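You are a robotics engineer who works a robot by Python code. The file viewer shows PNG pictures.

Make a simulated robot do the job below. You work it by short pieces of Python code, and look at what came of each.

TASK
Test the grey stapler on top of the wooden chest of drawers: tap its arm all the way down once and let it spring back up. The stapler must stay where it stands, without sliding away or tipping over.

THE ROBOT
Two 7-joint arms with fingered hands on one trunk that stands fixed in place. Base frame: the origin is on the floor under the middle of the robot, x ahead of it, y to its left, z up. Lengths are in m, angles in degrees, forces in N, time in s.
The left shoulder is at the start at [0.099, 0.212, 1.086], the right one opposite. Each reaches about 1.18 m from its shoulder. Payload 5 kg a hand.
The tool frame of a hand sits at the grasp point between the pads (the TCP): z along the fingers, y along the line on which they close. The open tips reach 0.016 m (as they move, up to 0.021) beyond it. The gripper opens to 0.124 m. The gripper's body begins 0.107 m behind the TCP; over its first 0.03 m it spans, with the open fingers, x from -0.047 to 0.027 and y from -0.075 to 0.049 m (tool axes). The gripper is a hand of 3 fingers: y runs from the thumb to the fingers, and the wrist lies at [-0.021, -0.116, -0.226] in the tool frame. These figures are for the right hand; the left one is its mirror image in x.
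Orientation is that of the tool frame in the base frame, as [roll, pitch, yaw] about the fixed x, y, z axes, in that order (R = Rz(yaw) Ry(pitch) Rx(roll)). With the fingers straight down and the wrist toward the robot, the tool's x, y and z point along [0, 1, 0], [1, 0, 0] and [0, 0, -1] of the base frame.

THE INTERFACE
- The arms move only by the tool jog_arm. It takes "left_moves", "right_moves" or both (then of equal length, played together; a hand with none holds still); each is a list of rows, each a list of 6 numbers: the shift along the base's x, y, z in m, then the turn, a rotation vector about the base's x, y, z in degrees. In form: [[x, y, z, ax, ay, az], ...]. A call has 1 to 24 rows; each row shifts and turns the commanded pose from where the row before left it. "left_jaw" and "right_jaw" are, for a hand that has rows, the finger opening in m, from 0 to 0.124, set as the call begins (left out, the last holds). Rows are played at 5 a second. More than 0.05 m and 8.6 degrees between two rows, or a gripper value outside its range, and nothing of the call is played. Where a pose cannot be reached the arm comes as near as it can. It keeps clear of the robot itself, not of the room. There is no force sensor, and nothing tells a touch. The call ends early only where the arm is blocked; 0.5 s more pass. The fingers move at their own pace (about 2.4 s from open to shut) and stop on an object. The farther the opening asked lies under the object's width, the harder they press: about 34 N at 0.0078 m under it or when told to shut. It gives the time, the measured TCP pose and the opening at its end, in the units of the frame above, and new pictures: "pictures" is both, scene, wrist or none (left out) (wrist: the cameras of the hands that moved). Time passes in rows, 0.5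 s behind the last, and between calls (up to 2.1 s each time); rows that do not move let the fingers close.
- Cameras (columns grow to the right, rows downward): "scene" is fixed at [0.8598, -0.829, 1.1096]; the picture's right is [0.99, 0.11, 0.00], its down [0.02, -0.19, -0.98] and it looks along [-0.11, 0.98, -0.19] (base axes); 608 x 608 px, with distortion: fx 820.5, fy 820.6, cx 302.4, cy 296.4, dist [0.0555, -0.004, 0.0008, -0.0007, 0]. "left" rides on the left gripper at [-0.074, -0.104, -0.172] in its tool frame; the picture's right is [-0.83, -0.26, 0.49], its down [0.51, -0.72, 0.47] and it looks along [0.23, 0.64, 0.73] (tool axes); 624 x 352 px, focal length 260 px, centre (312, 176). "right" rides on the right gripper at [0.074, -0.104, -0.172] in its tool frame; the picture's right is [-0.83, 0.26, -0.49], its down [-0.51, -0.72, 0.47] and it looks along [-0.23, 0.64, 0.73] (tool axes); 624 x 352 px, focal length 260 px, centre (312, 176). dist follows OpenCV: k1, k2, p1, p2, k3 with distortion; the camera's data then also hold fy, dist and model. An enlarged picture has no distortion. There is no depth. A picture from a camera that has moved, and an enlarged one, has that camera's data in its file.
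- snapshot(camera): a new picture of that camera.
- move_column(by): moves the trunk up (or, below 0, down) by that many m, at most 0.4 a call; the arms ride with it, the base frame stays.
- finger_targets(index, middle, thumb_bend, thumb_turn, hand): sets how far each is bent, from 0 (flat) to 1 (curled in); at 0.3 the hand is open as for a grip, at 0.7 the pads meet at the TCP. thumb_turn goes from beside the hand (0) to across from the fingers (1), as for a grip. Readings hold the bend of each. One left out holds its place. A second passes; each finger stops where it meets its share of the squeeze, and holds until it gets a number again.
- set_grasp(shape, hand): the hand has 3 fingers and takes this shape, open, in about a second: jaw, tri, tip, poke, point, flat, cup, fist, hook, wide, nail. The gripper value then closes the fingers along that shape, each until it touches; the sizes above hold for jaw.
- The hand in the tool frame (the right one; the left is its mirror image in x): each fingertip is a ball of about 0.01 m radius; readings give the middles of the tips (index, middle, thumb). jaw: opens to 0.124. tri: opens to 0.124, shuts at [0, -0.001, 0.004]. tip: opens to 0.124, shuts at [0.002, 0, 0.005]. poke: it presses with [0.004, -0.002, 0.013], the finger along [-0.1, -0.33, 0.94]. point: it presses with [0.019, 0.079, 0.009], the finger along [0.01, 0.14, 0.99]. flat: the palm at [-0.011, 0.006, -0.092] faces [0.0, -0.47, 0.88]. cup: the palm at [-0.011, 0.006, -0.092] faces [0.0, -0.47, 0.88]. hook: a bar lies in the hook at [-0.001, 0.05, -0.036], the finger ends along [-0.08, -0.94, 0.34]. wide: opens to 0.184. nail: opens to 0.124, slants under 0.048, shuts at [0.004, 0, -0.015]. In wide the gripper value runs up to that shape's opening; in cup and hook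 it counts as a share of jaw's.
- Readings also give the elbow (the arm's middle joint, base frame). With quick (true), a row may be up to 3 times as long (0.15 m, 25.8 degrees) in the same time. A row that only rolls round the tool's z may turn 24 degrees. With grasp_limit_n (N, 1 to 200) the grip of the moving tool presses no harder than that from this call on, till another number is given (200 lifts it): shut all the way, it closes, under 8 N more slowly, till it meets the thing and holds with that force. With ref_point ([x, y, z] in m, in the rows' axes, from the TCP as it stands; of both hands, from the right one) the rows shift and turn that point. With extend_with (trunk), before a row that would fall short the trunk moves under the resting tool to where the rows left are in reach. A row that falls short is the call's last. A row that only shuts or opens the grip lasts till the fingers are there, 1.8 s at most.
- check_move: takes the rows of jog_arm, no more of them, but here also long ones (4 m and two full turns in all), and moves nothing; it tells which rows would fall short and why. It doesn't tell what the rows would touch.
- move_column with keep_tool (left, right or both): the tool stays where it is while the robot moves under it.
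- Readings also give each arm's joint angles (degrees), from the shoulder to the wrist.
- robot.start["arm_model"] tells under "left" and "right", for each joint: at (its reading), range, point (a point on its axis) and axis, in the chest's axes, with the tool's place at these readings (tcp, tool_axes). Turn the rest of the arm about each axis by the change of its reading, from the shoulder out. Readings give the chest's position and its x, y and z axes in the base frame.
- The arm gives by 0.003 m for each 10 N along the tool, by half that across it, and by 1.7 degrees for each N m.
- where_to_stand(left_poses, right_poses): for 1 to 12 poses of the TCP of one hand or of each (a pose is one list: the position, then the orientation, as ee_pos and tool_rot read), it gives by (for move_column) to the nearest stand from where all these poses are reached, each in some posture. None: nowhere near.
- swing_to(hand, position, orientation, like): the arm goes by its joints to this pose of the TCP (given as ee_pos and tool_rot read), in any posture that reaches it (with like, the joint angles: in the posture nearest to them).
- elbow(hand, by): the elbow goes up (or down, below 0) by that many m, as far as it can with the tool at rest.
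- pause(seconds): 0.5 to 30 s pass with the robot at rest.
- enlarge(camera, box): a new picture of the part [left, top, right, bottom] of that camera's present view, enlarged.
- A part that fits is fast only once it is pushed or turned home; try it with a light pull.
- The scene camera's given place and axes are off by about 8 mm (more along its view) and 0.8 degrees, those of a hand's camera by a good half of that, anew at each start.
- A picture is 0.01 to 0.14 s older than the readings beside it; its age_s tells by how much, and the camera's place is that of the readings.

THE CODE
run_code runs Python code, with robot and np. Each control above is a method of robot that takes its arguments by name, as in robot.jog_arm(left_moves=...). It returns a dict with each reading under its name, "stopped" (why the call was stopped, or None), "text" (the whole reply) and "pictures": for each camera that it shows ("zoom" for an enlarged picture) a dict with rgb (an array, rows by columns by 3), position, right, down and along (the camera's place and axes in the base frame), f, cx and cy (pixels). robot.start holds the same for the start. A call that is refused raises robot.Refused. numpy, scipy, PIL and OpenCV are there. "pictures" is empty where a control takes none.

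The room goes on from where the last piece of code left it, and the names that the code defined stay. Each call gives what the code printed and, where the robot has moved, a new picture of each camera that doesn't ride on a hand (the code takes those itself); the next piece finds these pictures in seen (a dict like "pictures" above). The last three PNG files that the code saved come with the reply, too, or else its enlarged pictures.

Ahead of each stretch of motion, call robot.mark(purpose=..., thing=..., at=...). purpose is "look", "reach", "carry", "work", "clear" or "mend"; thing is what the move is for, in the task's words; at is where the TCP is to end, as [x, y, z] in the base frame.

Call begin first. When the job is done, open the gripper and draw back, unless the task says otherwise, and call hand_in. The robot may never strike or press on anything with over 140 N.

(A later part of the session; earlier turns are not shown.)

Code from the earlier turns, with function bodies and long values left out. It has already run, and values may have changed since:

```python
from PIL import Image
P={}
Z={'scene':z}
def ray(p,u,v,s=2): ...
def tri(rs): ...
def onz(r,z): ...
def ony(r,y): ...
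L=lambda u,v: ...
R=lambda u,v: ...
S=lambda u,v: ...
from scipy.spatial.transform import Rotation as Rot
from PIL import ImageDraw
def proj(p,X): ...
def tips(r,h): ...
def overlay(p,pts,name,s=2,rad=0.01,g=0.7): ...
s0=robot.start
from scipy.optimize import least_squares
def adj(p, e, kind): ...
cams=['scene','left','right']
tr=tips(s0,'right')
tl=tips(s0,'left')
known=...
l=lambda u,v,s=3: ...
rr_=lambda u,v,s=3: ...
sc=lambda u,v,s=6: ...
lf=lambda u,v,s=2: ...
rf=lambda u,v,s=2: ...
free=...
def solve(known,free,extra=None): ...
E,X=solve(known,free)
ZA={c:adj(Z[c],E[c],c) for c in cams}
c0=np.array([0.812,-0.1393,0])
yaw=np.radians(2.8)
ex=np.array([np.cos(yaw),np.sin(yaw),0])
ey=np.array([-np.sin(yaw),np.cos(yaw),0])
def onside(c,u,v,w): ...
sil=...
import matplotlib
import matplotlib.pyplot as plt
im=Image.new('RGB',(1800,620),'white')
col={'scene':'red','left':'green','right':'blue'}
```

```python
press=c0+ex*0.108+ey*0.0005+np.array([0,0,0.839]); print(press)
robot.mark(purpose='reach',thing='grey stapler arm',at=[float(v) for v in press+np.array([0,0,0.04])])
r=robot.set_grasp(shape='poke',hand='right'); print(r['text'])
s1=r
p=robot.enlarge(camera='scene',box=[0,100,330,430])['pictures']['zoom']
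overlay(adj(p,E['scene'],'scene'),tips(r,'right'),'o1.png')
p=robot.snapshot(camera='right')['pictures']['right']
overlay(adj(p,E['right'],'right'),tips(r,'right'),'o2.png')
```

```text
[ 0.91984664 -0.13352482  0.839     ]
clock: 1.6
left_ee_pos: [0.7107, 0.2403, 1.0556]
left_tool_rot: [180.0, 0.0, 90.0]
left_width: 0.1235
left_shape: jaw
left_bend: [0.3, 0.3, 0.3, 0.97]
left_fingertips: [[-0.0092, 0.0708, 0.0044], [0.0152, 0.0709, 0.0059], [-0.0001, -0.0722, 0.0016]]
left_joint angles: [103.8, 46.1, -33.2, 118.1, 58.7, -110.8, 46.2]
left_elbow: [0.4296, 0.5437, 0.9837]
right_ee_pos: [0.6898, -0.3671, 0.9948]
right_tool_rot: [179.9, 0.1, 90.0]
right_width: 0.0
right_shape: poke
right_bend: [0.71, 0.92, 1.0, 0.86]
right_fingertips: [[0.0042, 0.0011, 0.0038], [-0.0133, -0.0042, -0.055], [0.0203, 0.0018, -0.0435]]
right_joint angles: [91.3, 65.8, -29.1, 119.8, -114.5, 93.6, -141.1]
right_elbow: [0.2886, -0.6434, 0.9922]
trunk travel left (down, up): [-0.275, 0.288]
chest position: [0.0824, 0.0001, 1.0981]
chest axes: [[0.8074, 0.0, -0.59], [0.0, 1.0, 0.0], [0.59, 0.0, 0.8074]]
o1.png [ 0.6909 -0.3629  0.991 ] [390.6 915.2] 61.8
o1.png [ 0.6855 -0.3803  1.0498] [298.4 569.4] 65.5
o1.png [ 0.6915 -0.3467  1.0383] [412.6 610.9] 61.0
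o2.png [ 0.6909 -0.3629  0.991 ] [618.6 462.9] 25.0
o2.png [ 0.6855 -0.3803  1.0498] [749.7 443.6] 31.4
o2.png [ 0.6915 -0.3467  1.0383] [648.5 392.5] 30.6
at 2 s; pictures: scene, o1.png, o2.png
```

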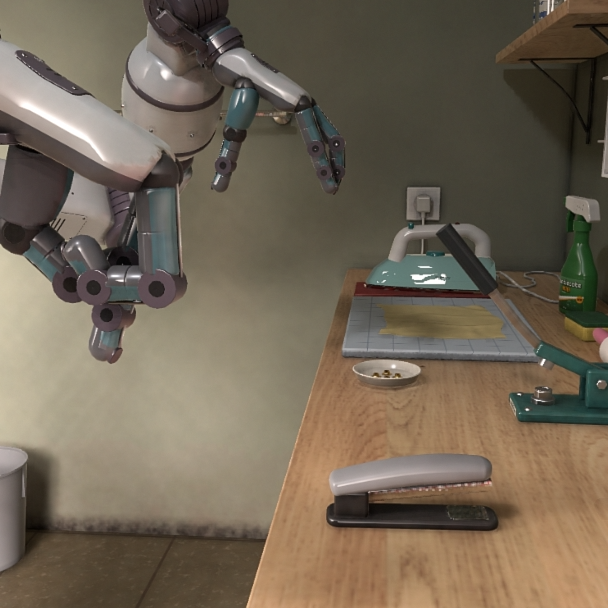

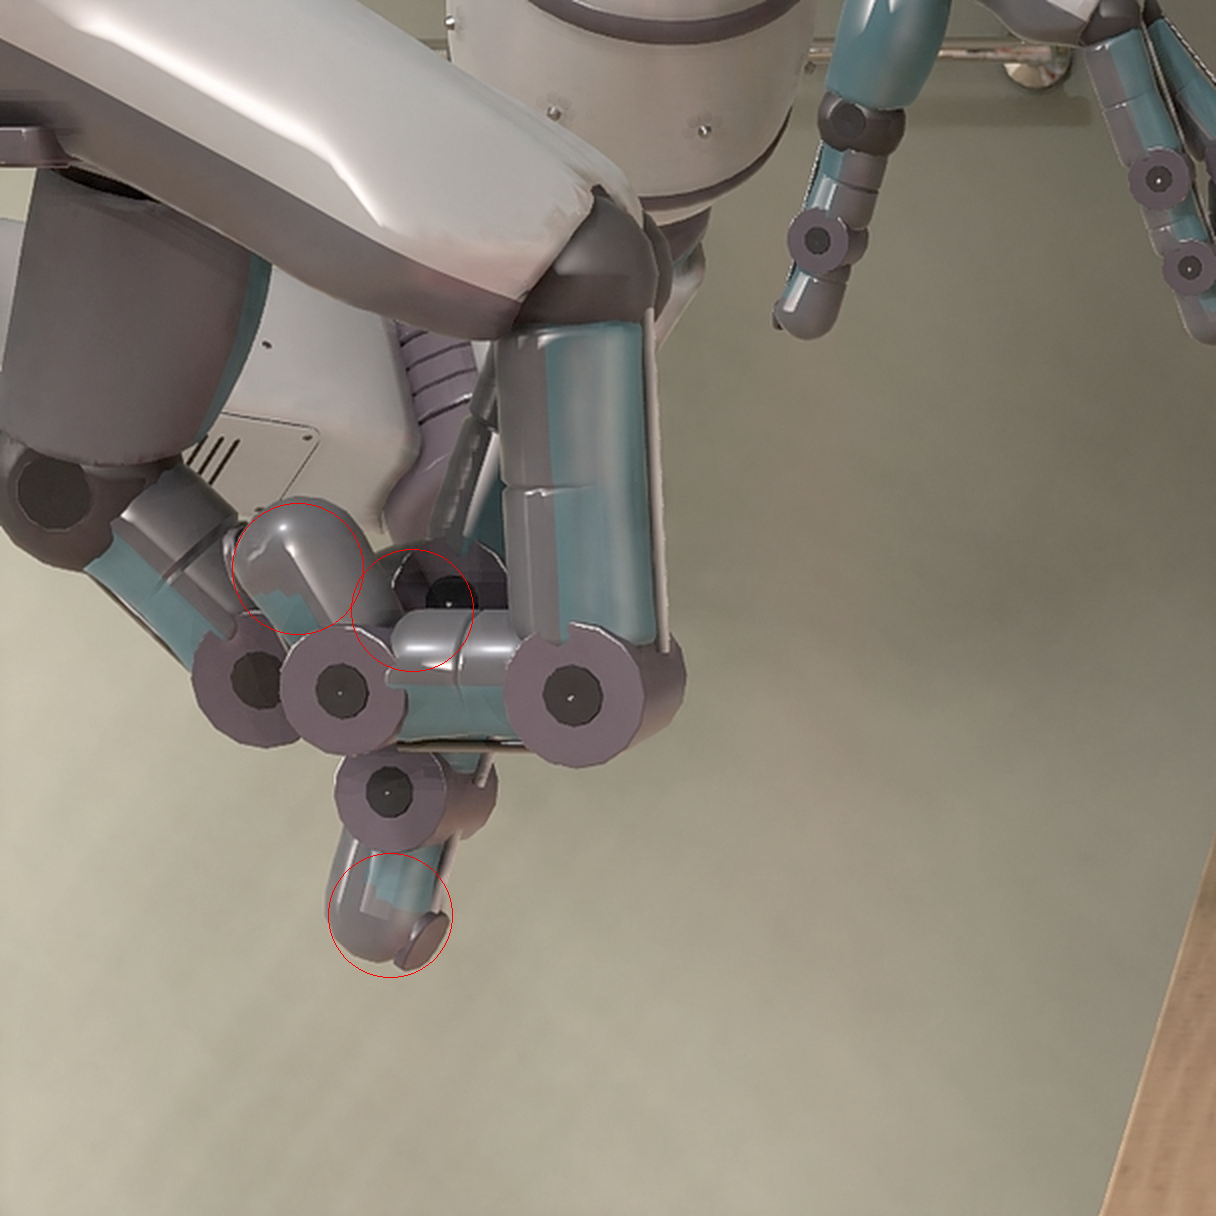

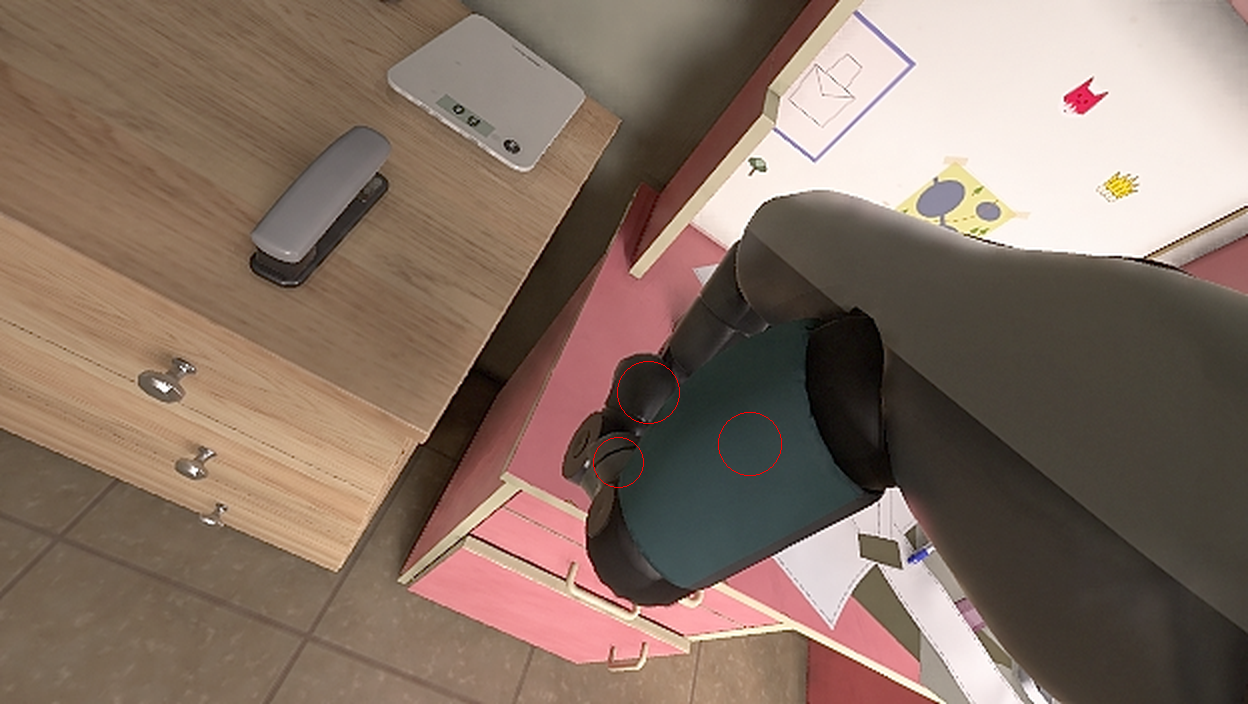

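```python
R0=Rot.from_euler('xyz',s1['right_tool_rot'],degrees=True); p0=np.array(s1['right_ee_pos'])
fd=R0.apply([-0.1,-0.33,0.94]); fd/=np.linalg.norm(fd)
ax_=np.cross(fd,[0,0,-1]); rv=ax_/np.linalg.norm(ax_)*np.degrees(np.arcsin(np.linalg.norm(ax_)))*0.92
R1=Rot.from_rotvec(rv,degrees=True)*R0; print(rv,R1.as_euler('xyz',degrees=True))
ball=np.array([0.0042,0.0011,0.0038])
p1=press+np.array([0,0,0.0095+0.02])-R1.apply(ball); print(p1)
n=12; t=np.linspace(0,1,n+1); s=t*t*(3-2*t)
cp=np.array([p1[0]-0.02,p1[1]-0.015,0.975])
path=np.array([(1-u)**2*p0+2*u*(1-u)*cp+u*u*p1 for u in s])
rows=[list(map(float,np.r_[path[i+1]-path[i],rv*(s[i+1]-s[i])])) for i in range(n)]
print(np.linalg.norm(np.diff(path,axis=0),axis=1).round(3))
chk=robot.check_move(right_moves=rows+[[0,0,-0.03,0,0,0],[0.006,0,-0.03,0,0,0]]); print(chk['text'])
```

```text
[  5.46216059 -17.64584057   0.        ] [162.20435866  -5.2806461   90.80703599]
[ 0.91770128 -0.13803972  0.87138152]
[0.012 0.031 0.044 0.05  0.051 0.046 0.039 0.032 0.024 0.018 0.012 0.004]
every row is in reach
right fingertips at the last pose, as now bent (base frame): [[0.926, -0.134, 0.809], [0.903, -0.156, 0.862], [0.912, -0.122, 0.855]]
at 2 s; pictures: scene
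```

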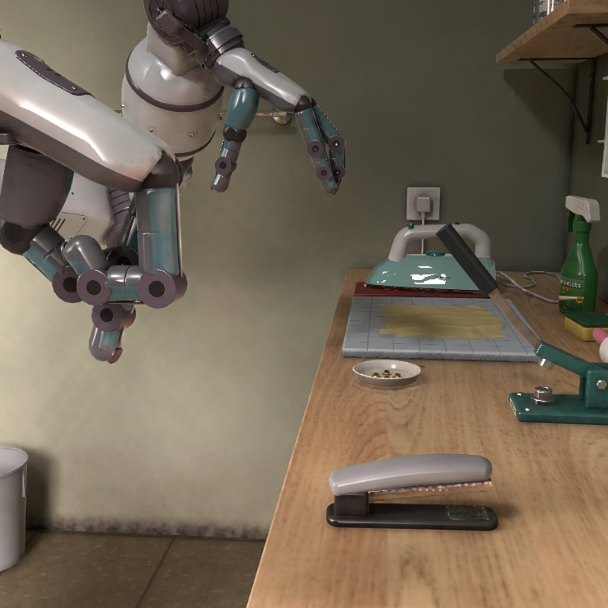

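```python
n=14; t=np.linspace(0,1,n+1); s=t*t*(3-2*t)
path=np.array([(1-u)**2*p0+2*u*(1-u)*cp+u*u*p1 for u in s])
rows=[list(map(float,np.r_[path[i+1]-path[i],rv*(s[i+1]-s[i])])) for i in range(n)]
robot.mark(purpose='reach',thing='grey stapler arm',at=[float(v) for v in p1])
r=robot.jog_arm(right_moves=rows); s2=r
print(r['stopped'],[(k,v) for k,v in r.items() if k.startswith('right') or k.startswith('left_ee') or k.startswith('left_tool') or k=='chest position'])
tp=tips(r,'right')
H={}
H['scene']=robot.enlarge(camera='scene',box=[310,360,510,560])['pictures']['zoom']
H['left']=robot.enlarge(camera='left',box=[495,0,624,129])['pictures']['zoom']
H['right']=robot.enlarge(camera='right',box=[150,150,420,352])['pictures']['zoom']
for c in cams:
    q=adj(H[c],E[c],c); overlay(q,[tp[0]],'h_'+c+'.png')
    im=Image.open('h_'+c+'.png'); d_=ImageDraw.Draw(im)
    for Xp in [press,X['r1'],X['r2'],X['a1'],X['a2'],X['a3'],X['a4'],X['b1'],X['b2']]:
        uv=(proj(q,Xp)[0]+0.5)*2-0.5; d_.ellipse([uv[0]-4,uv[1]-4,uv[0]+4,uv[1]+4],outline=(0,255,0))
    im.save('h_'+c+'.png')
```

```text
None [('left_ee_pos', [0.7109, 0.2402, 1.0554]), ('left_tool_rot', [180.0, 0.0, 90.0]), ('right_ee_pos', [0.9185, -0.1382, 0.8704]), ('right_tool_rot', [162.1, -5.1, 90.9]), ('right_width', 0.0), ('right_shape', 'poke'), ('right_bend', [0.71, 0.93, 1.0, 1.0]), ('right_fingertips', [[0.0041, 0.0014, 0.0042], [-0.0131, -0.0042, -0.0558], [0.0078, -0.0053, -0.0491]]), ('right_joint angles', [92.1, 35.3, -46.8, 100.8, -152.3, 73.1, -131.4]), ('right_elbow', [0.4496, -0.4692, 0.8798]), ("right joints allow a turn about the tool's z of", [70.0, -40.0]), ('chest position', [0.0824, 0.0001, 1.0985])]
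h_scene.png [ 0.9211 -0.1338  0.8672] [912.7 402.9] 70.1
h_left.png [ 0.9211 -0.1338  0.8672] [768.3 196.6] 35.9
h_right.png [ 0.9211 -0.1338  0.8672] [711.2 282. ] 43.2
at 5 s; pictures: scene, h_scene.png, h_left.png, h_right.png
```

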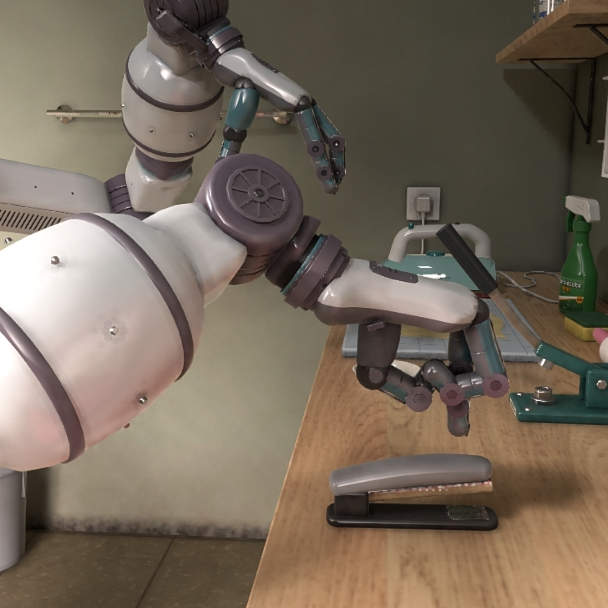

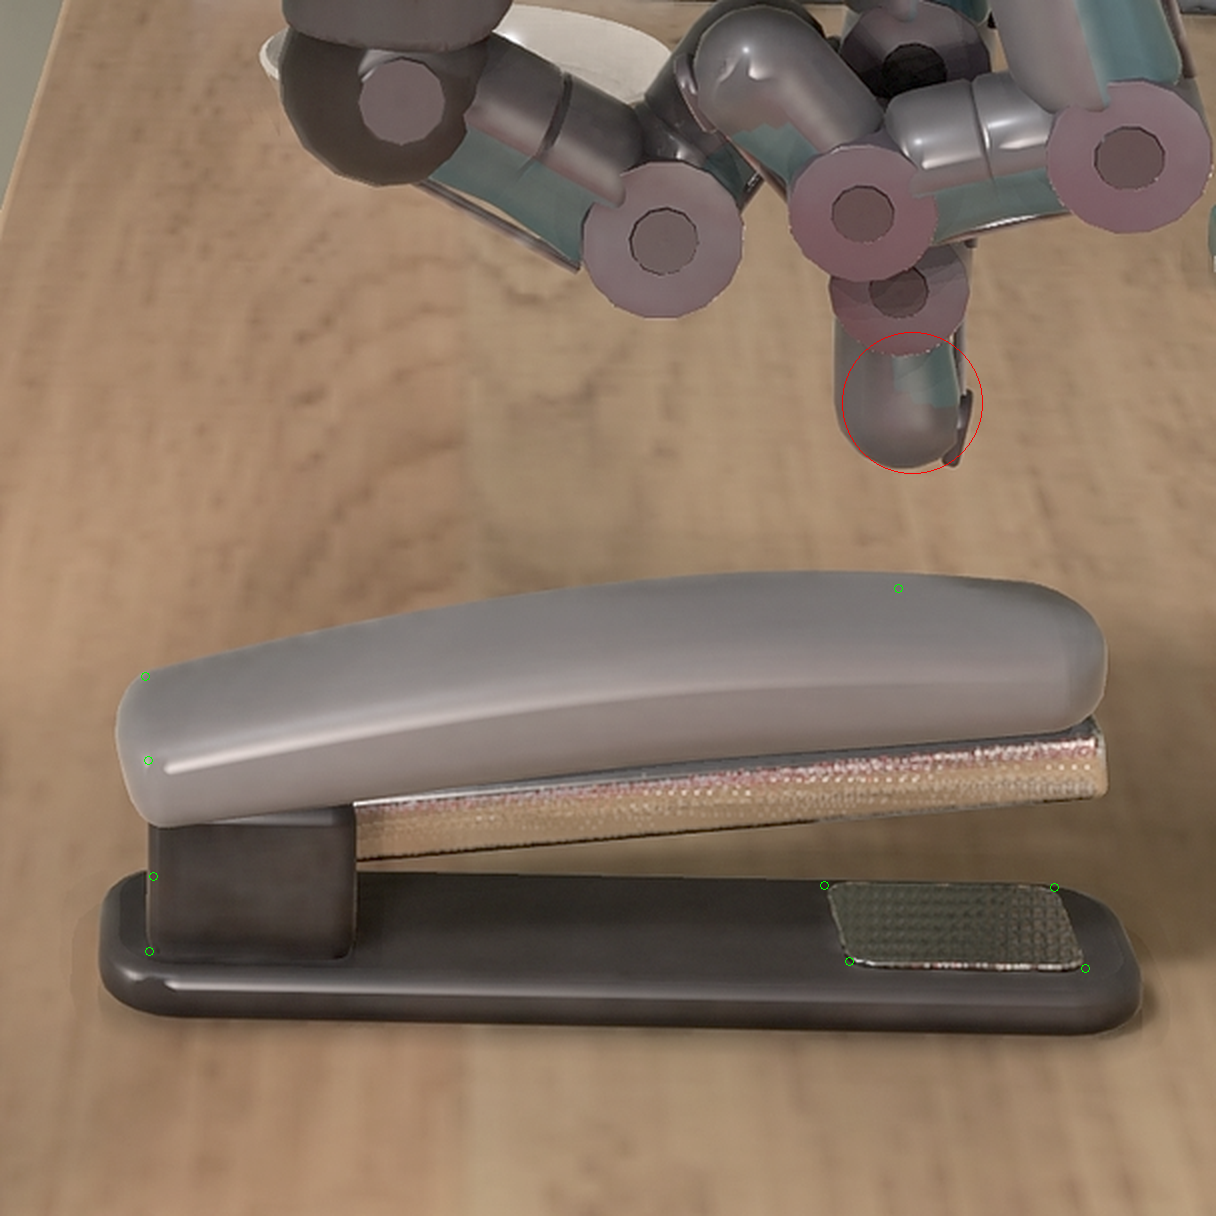

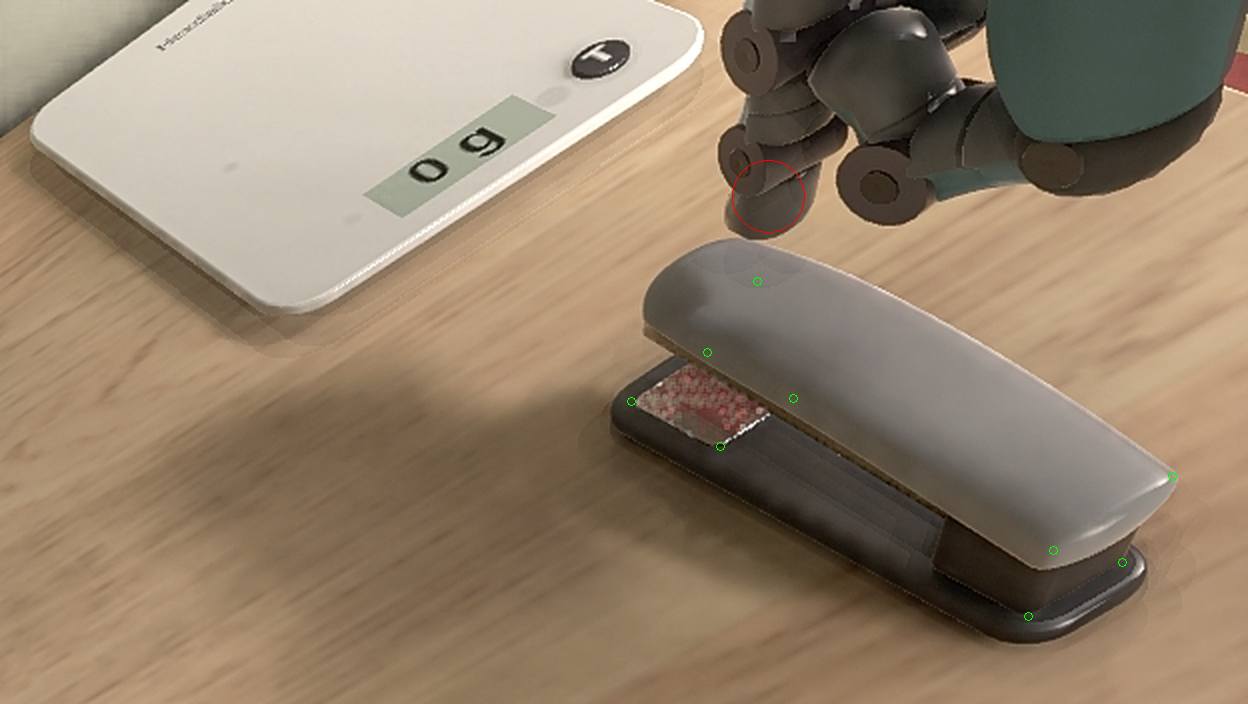

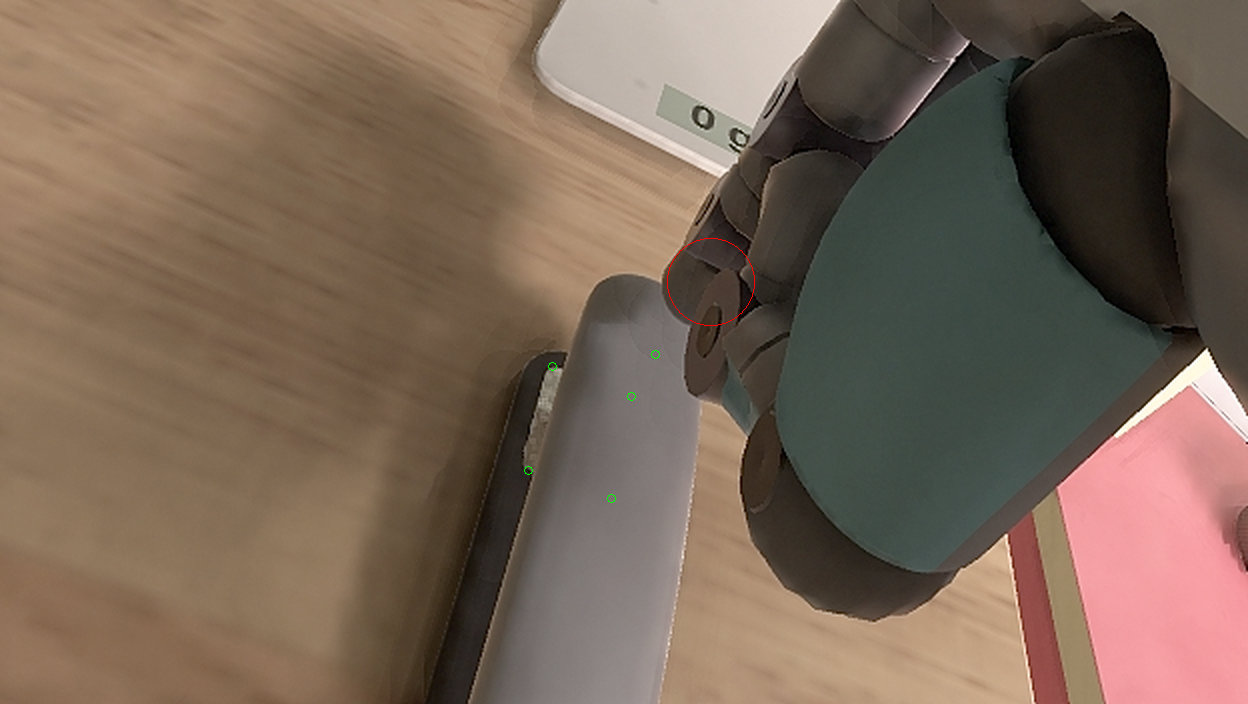

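```python
HA={c:adj(H[c],E[c],c) for c in cams}
b,res=tri([ray(HA['scene'],900,404),ray(HA['left'],759,205),ray(HA['right'],703,284)])
print(b,res,'s,w',(b-c0)@ex,(b-c0)@ey, 'fk',tp[0])
# arm centre line from this right-camera view
for u,v in [(573,340),(545,440),(500,590),(700,420),(680,580)]:
    for z_ in (0.828,0.832):
        Xp=onz(ray(HA['right'],u,v),z_); print((u,v),z_,round((Xp-c0)@ex,4),round((Xp-c0)@ey,4))
```

```text
[ 0.92   -0.1316  0.8665] [0.0007, 0.0009, 0.0005] s,w 0.1082472060603011 0.002415032119602824 fk [ 0.92105368 -0.13375854  0.86721219]
(573, 340) 0.828 0.1119 0.019
(573, 340) 0.832 0.1085 0.02
(545, 440) 0.828 0.0829 0.0197
(545, 440) 0.832 0.0802 0.0206
(500, 590) 0.828 0.0492 0.0209
(500, 590) 0.832 0.0472 0.0219
(700, 420) 0.828 0.1033 -0.018
(700, 420) 0.832 0.1001 -0.0162
(680, 580) 0.828 0.0628 -0.0169
(680, 580) 0.832 0.0604 -0.0151
at 5 s; pictures: none, as the robot has not moved
```

```python
rows=[[0,-0.0007,-0.009,0,0,0],[0,-0.0004,-0.010,0,0,0],[0.0014,0,-0.008,0,0,0],[0.0011,0,-0.008,0,0,0],[0.0006,0,-0.007,0,0,0],[0,0,-0.004,0,0,0]]
cmd=p1+np.sum(rows,axis=0)[:3]
robot.mark(purpose='work',thing='grey stapler arm',at=[float(v) for v in cmd])
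r=robot.jog_arm(right_moves=rows); s3=r
print(r['stopped'],cmd,[(k,v) for k,v in r.items() if k.startswith('right') or k=='clock'])
print(tips(r,'right')[0])
D={}
D['scene']=robot.enlarge(camera='scene',box=[310,360,510,560])['pictures']['zoom']
D['left']=robot.enlarge(camera='left',box=[495,0,624,129])['pictures']['zoom']
for c in ['scene','left']:
    q=adj(D[c],E[c],c); overlay(q,[tips(r,'right')[0]],'d_'+c+'.png')
    im=Image.open('d_'+c+'.png'); d_=ImageDraw.Draw(im)
    for Xp in [X['a1'],X['a2'],X['a3'],X['a4'],X['b1'],X['b2']]:
        uv=(proj(q,Xp)[0]+0.5)*2-0.5; d_.ellipse([uv[0]-4,uv[1]-4,uv[0]+4,uv[1]+4],outline=(0,255,0))
    im.save('d_'+c+'.png')
```

```text
None [ 0.92080128 -0.13913972  0.82538152] [('clock', 6.4), ('right_ee_pos', [0.9207, -0.1384, 0.8335]), ('right_tool_rot', [161.8, -5.2, 91.1]), ('right_width', 0.0), ('right_shape', 'poke'), ('right_bend', [0.7, 0.93, 1.0, 1.0]), ('right_fingertips', [[0.0038, 0.002, 0.0035], [-0.0131, -0.0042, -0.0558], [0.0076, -0.0049, -0.0499]]), ('right_joint angles', [89.6, 35.6, -47.9, 99.6, -154.4, 69.2, -130.4]), ('right_elbow', [0.4411, -0.4689, 0.866]), ("right joints allow a turn about the tool's z of", [340.0, -40.0])]
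[ 0.92361522 -0.13431419  0.83115528]
d_scene.png [ 0.9236 -0.1343  0.8312] [923.5 643.5] 69.5
d_left.png [ 0.9236 -0.1343  0.8312] [743.2 293.5] 33.4
at 6 s; pictures: scene, d_scene.png, d_left.png
```

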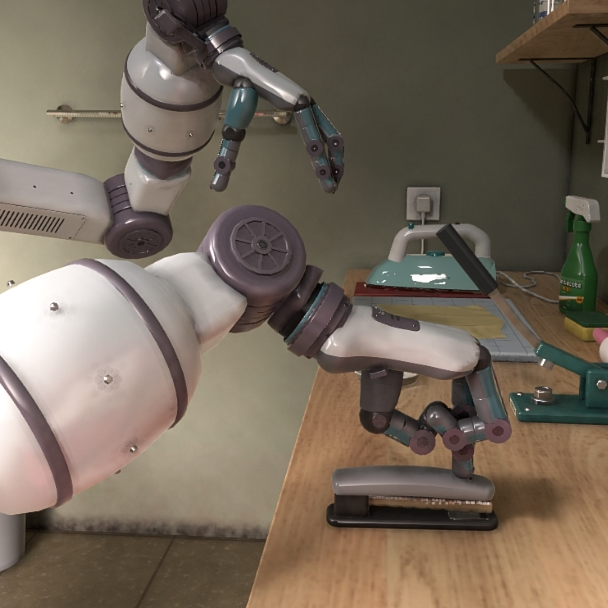

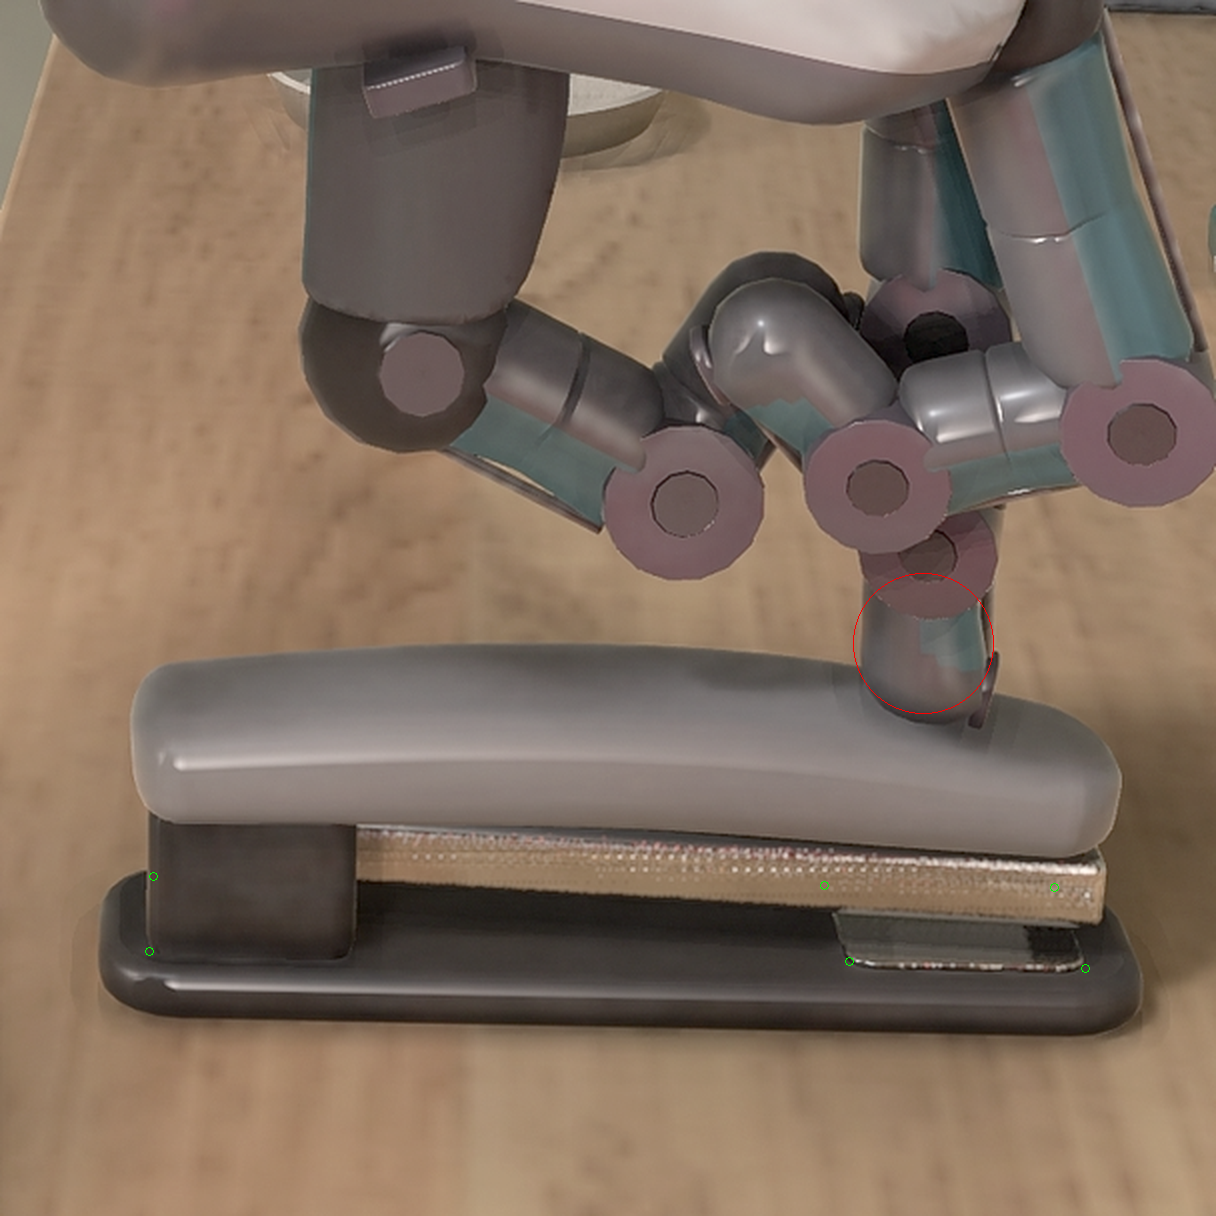

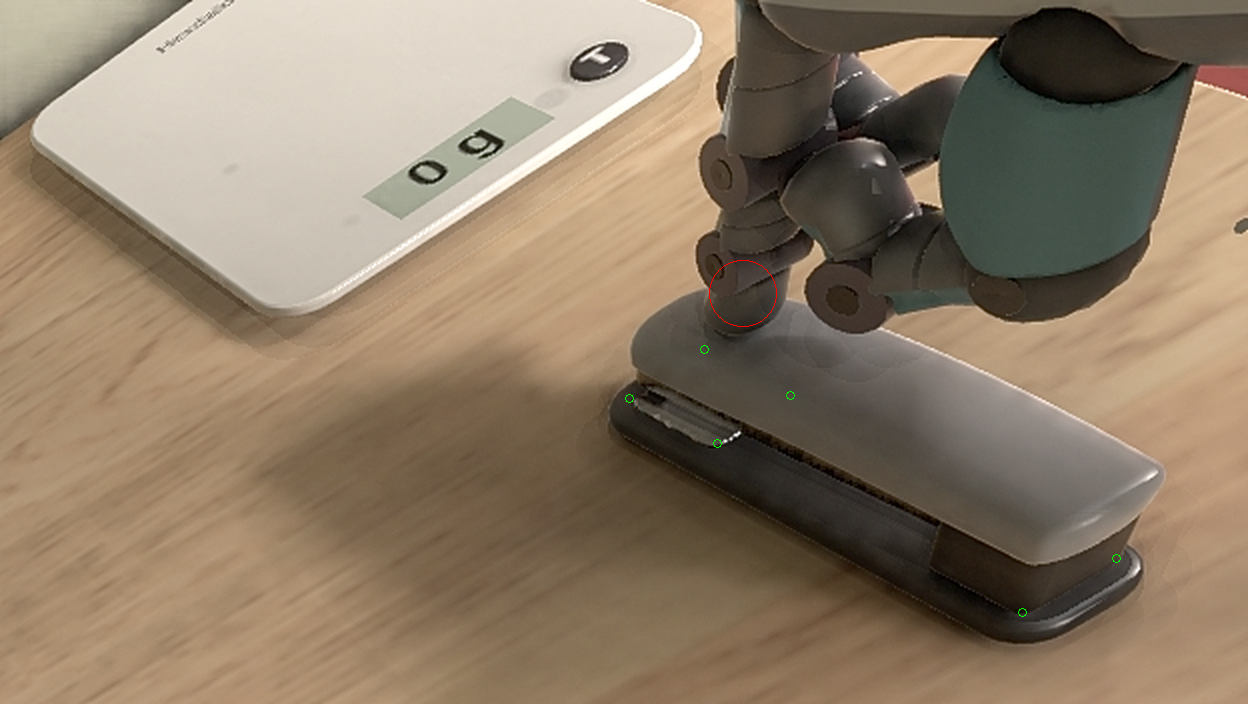

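```python
rows=[[0.0006,0,-0.006,0,0,0],[0.0004,0,-0.005,0,0,0]]
cmd=cmd+np.sum(rows,axis=0)[:3]
robot.mark(purpose='work',thing='grey stapler arm',at=[float(v) for v in cmd])
r=robot.jog_arm(right_moves=rows); s4=r
print(r['stopped'],cmd,[(k,v) for k,v in r.items() if k.startswith('right') or k=='clock'])
print(tips(r,'right')[0])
def look(tag):
    D={}
    D['scene']=robot.enlarge(camera='scene',box=[310,360,510,560])['pictures']['zoom']
    D['left']=robot.enlarge(camera='left',box=[495,0,624,129])['pictures']['zoom']
    for c in ['scene','left']:
        q=adj(D[c],E[c],c); overlay(q,[],tag+c+'.png')
        im=Image.open(tag+c+'.png'); d_=ImageDraw.Draw(im)
        for Xp in [X['a1'],X['a2'],X['a3'],X['a4'],X['b1'],X['b2']]:
            uv=(proj(q,Xp)[0]+0.5)*2-0.5; d_.ellipse([uv[0]-4,uv[1]-4,uv[0]+4,uv[1]+4],outline=(0,255,0))
        im.save(tag+c+'.png')
    return D
D2=look('e_')
```

```text
None [ 0.92180128 -0.13913972  0.81438152] [('clock', 7.3), ('right_ee_pos', [0.9212, -0.1386, 0.8332]), ('right_tool_rot', [161.0, -5.8, 91.0]), ('right_width', 0.0), ('right_shape', 'poke'), ('right_bend', [0.71, 0.93, 1.0, 1.0]), ('right_fingertips', [[0.0038, 0.002, 0.0035], [-0.0131, -0.0042, -0.0558], [0.0082, -0.0039, -0.0496]]), ('right_joint angles', [88.6, 35.3, -47.0, 99.6, -155.2, 68.3, -130.6]), ('right_elbow', [0.4346, -0.4656, 0.8588]), ("right joints allow a turn about the tool's z of", [340.0, -40.0])]
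[ 0.9241594  -0.13449855  0.83093944]
at 7 s; pictures: scene, e_scene.png, e_left.png
```

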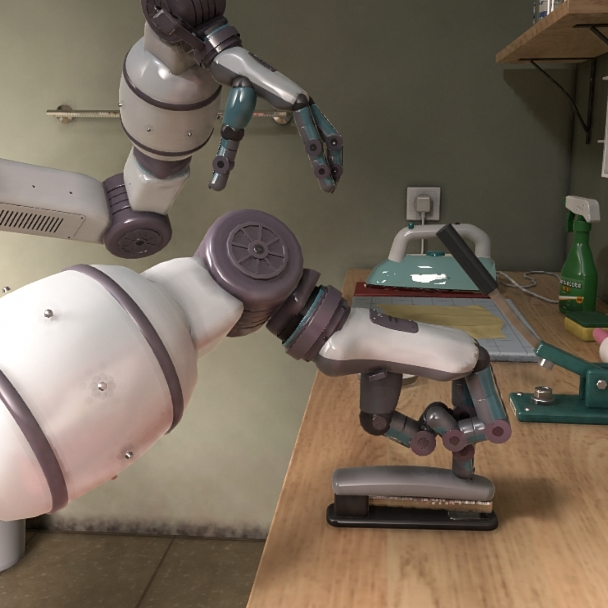

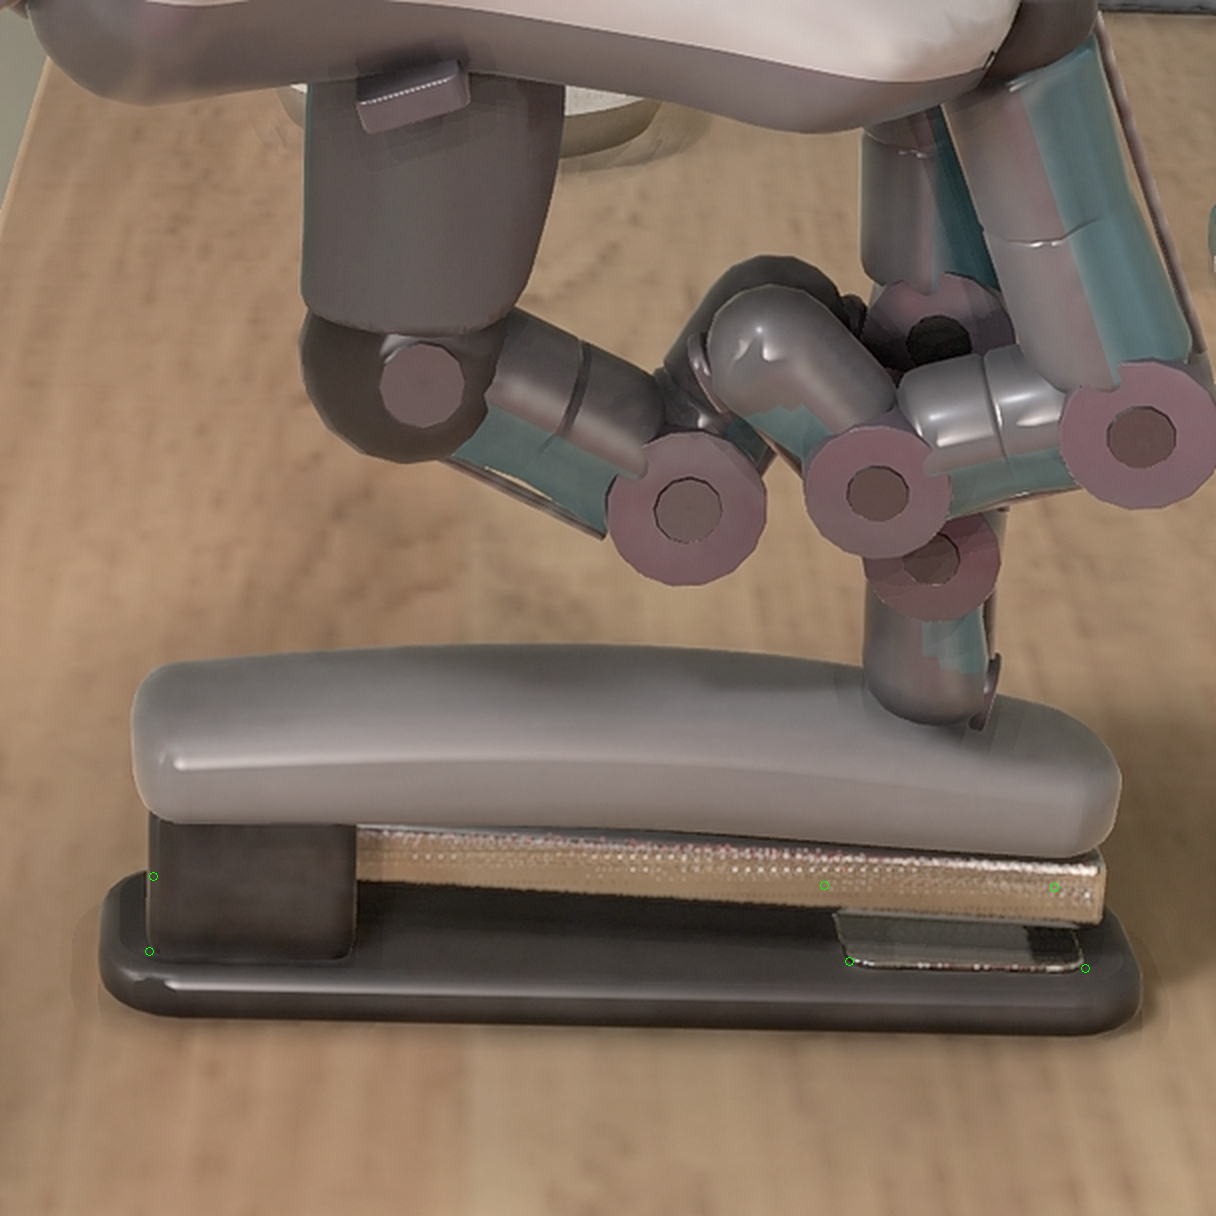

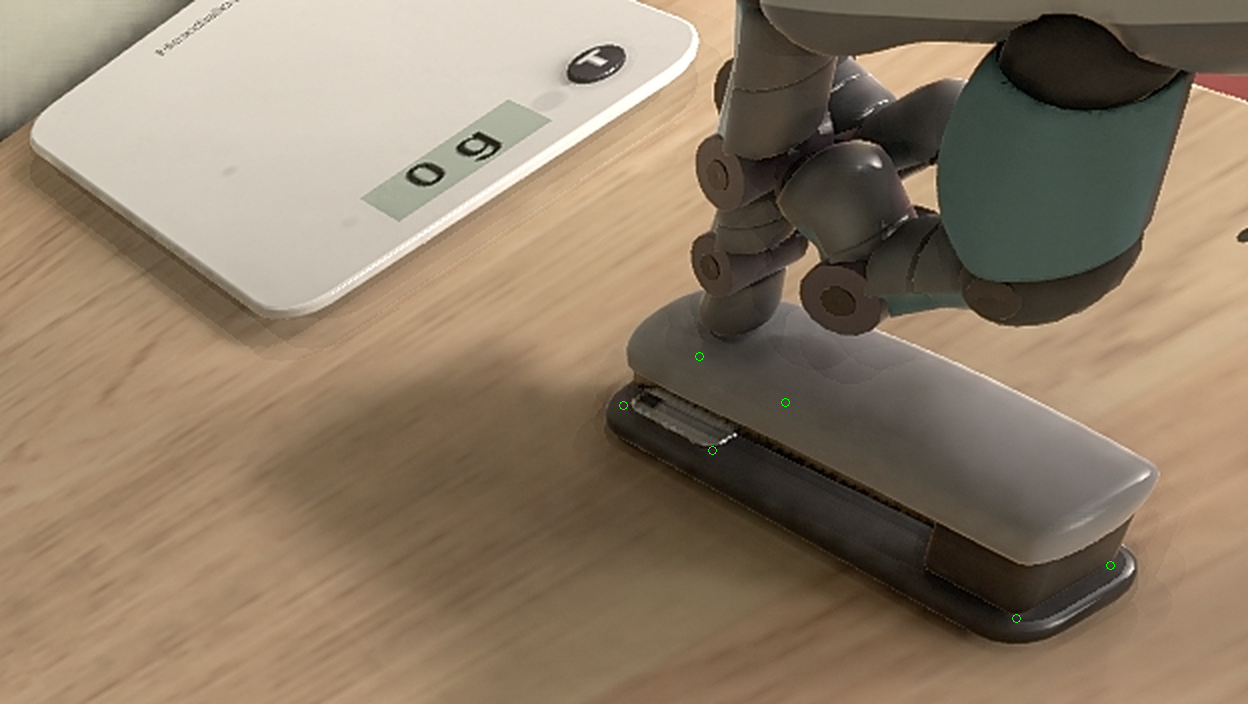

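```python
rows=[[-0.001,0,0.012,0,0,0],[-0.001,0,0.014,0,0,0],[-0.002,0,0.015,0,0,0],[-0.002,0,0.022,0,0,0],[-0.010,-0.004,0.030,0,0,0],[-0.022,-0.009,0.030,0,0,0],[-0.030,-0.012,0.022,0,0,0],[-0.028,-0.012,0.012,0,0,0],[-0.018,-0.008,0.005,0,0,0],[-0.007,-0.003,0.002,0,0,0]]
end=cmd+np.sum(rows,axis=0)[:3]
chk=robot.check_move(right_moves=rows); print(chk['text'])
robot.mark(purpose='clear',thing='grey stapler arm',at=[float(v) for v in end])
r=robot.jog_arm(right_moves=rows,right_jaw=0.124); s5=r
print(r['stopped'],end,[(k,v) for k,v in r.items() if k.startswith('right') or k=='clock'])
D3=look('f_')
```

```text
every row is in reach
right fingertips at the last pose, as now bent (base frame): [[0.804, -0.183, 0.976], [0.78, -0.205, 1.029], [0.782, -0.184, 1.026]]
None [ 0.80080128 -0.18713972  0.97838152] [('clock', 9.8), ('right_ee_pos', [0.8007, -0.1875, 0.9799]), ('right_tool_rot', [162.2, -5.4, 90.9]), ('right_width', 0.0), ('right_shape', 'poke'), ('right_bend', [0.71, 0.93, 1.0, 1.0]), ('right_fingertips', [[0.0046, 0.0008, 0.0042], [-0.0131, -0.0042, -0.0558], [0.0082, -0.0039, -0.0496]]), ('right_joint angles', [93.9, 45.9, -39.4, 119.4, -141.6, 85.8, -128.8]), ('right_elbow', [0.4104, -0.5362, 0.923]), ("right joints allow a turn about the tool's z of", [300.0, -40.0])]
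at 10 s; pictures: scene, f_scene.png, f_left.png
```

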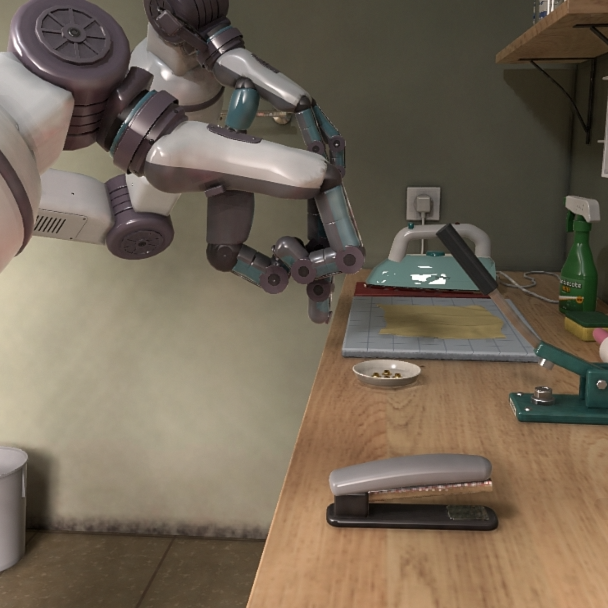

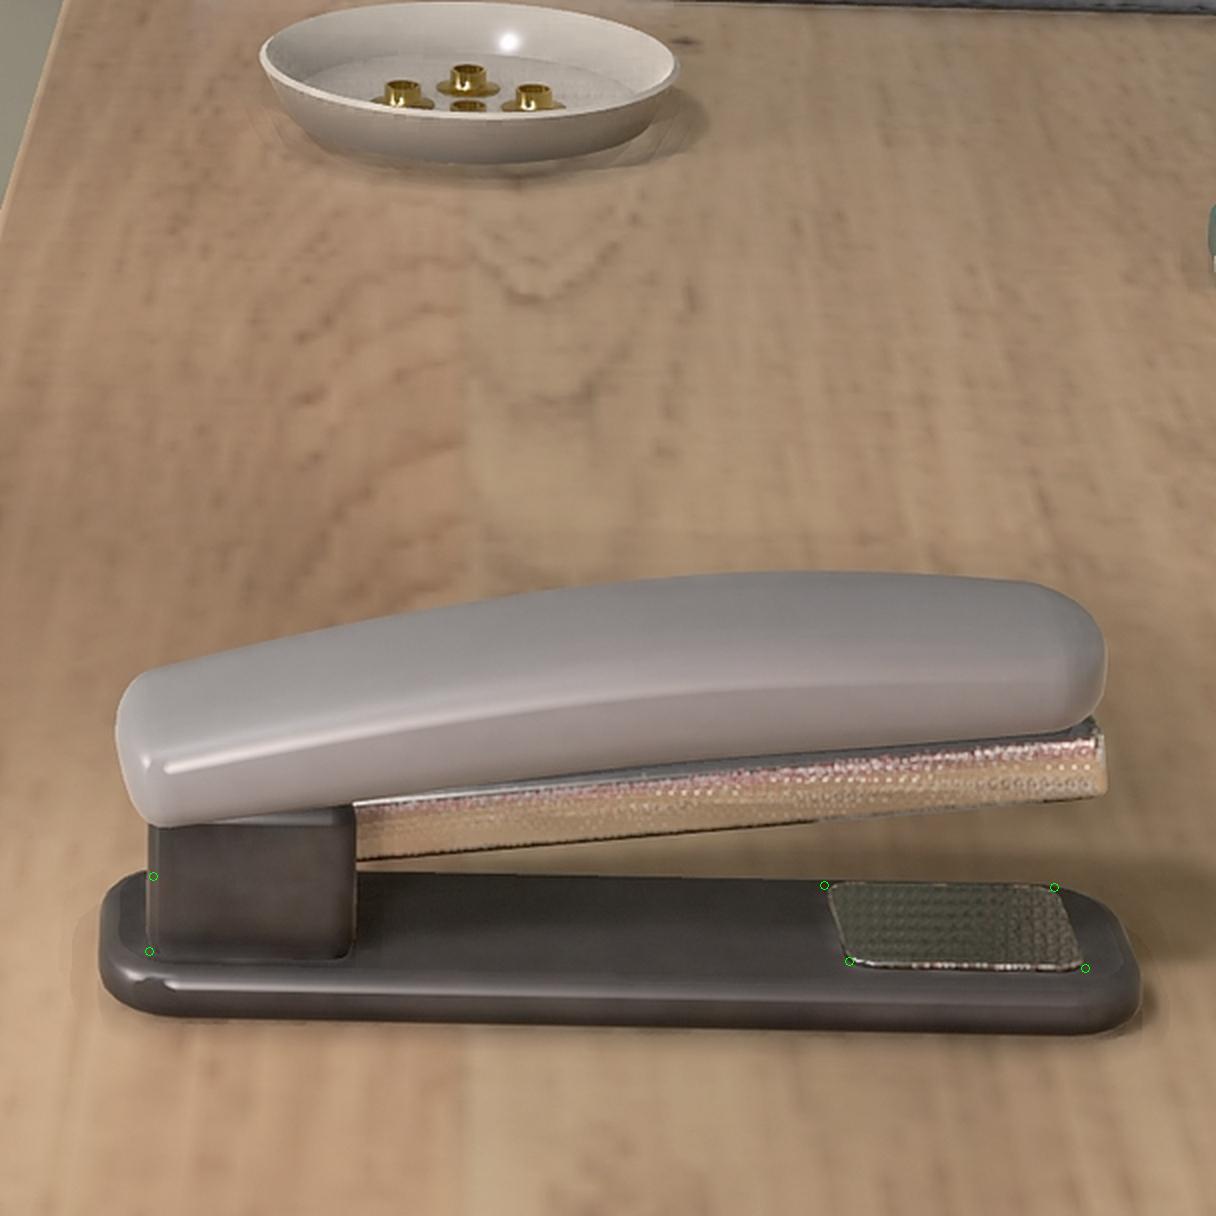

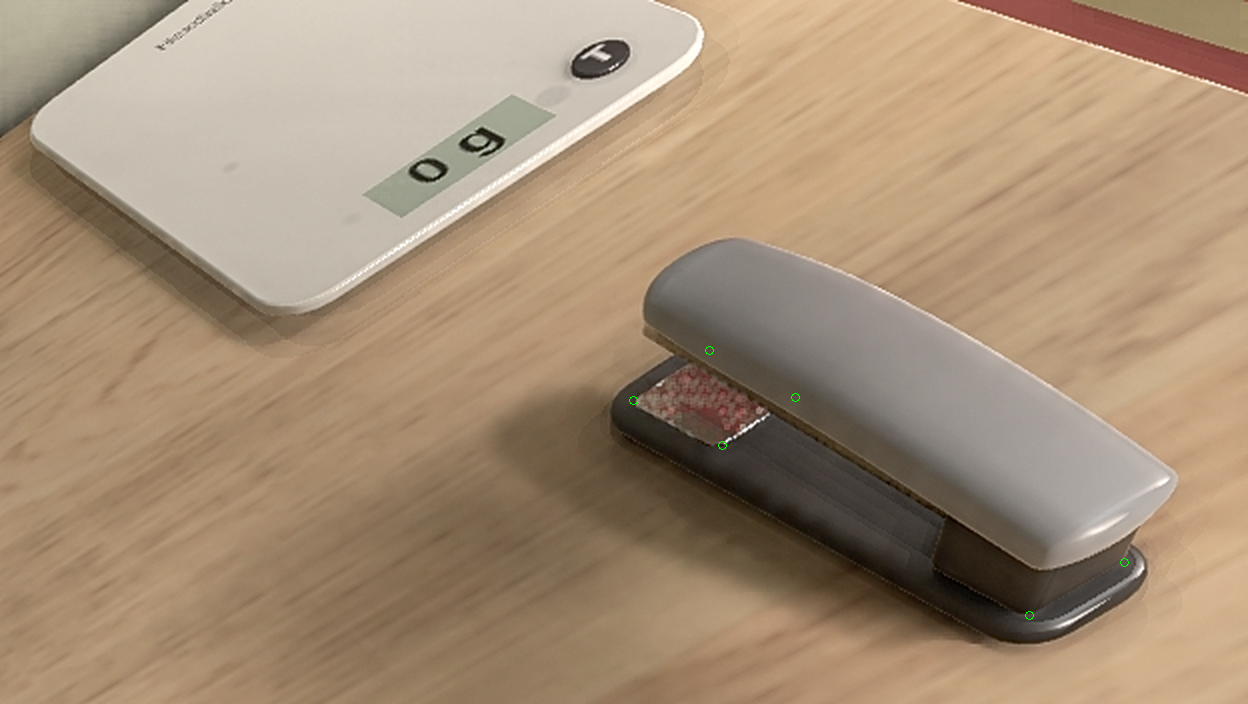

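```python
robot.mark(purpose='clear',thing='grey stapler arm',at=[float(v) for v in end])
r=robot.set_grasp(shape='jaw',hand='right')
print(r['stopped'],r['right_ee_pos'],r['right_width'],r['right_shape'])
```

```text
None [0.8008, -0.187, 0.9797] 0.1149 jaw
at 11 s; pictures: scene
```

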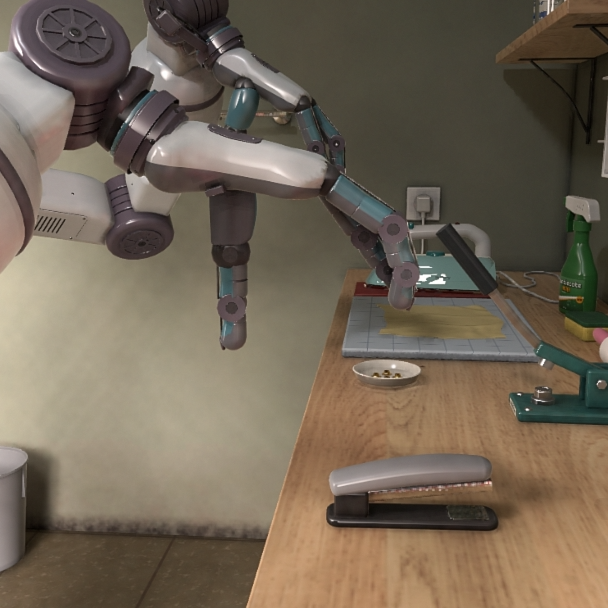

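Request:
hand_in()

```text
Handed in.
```

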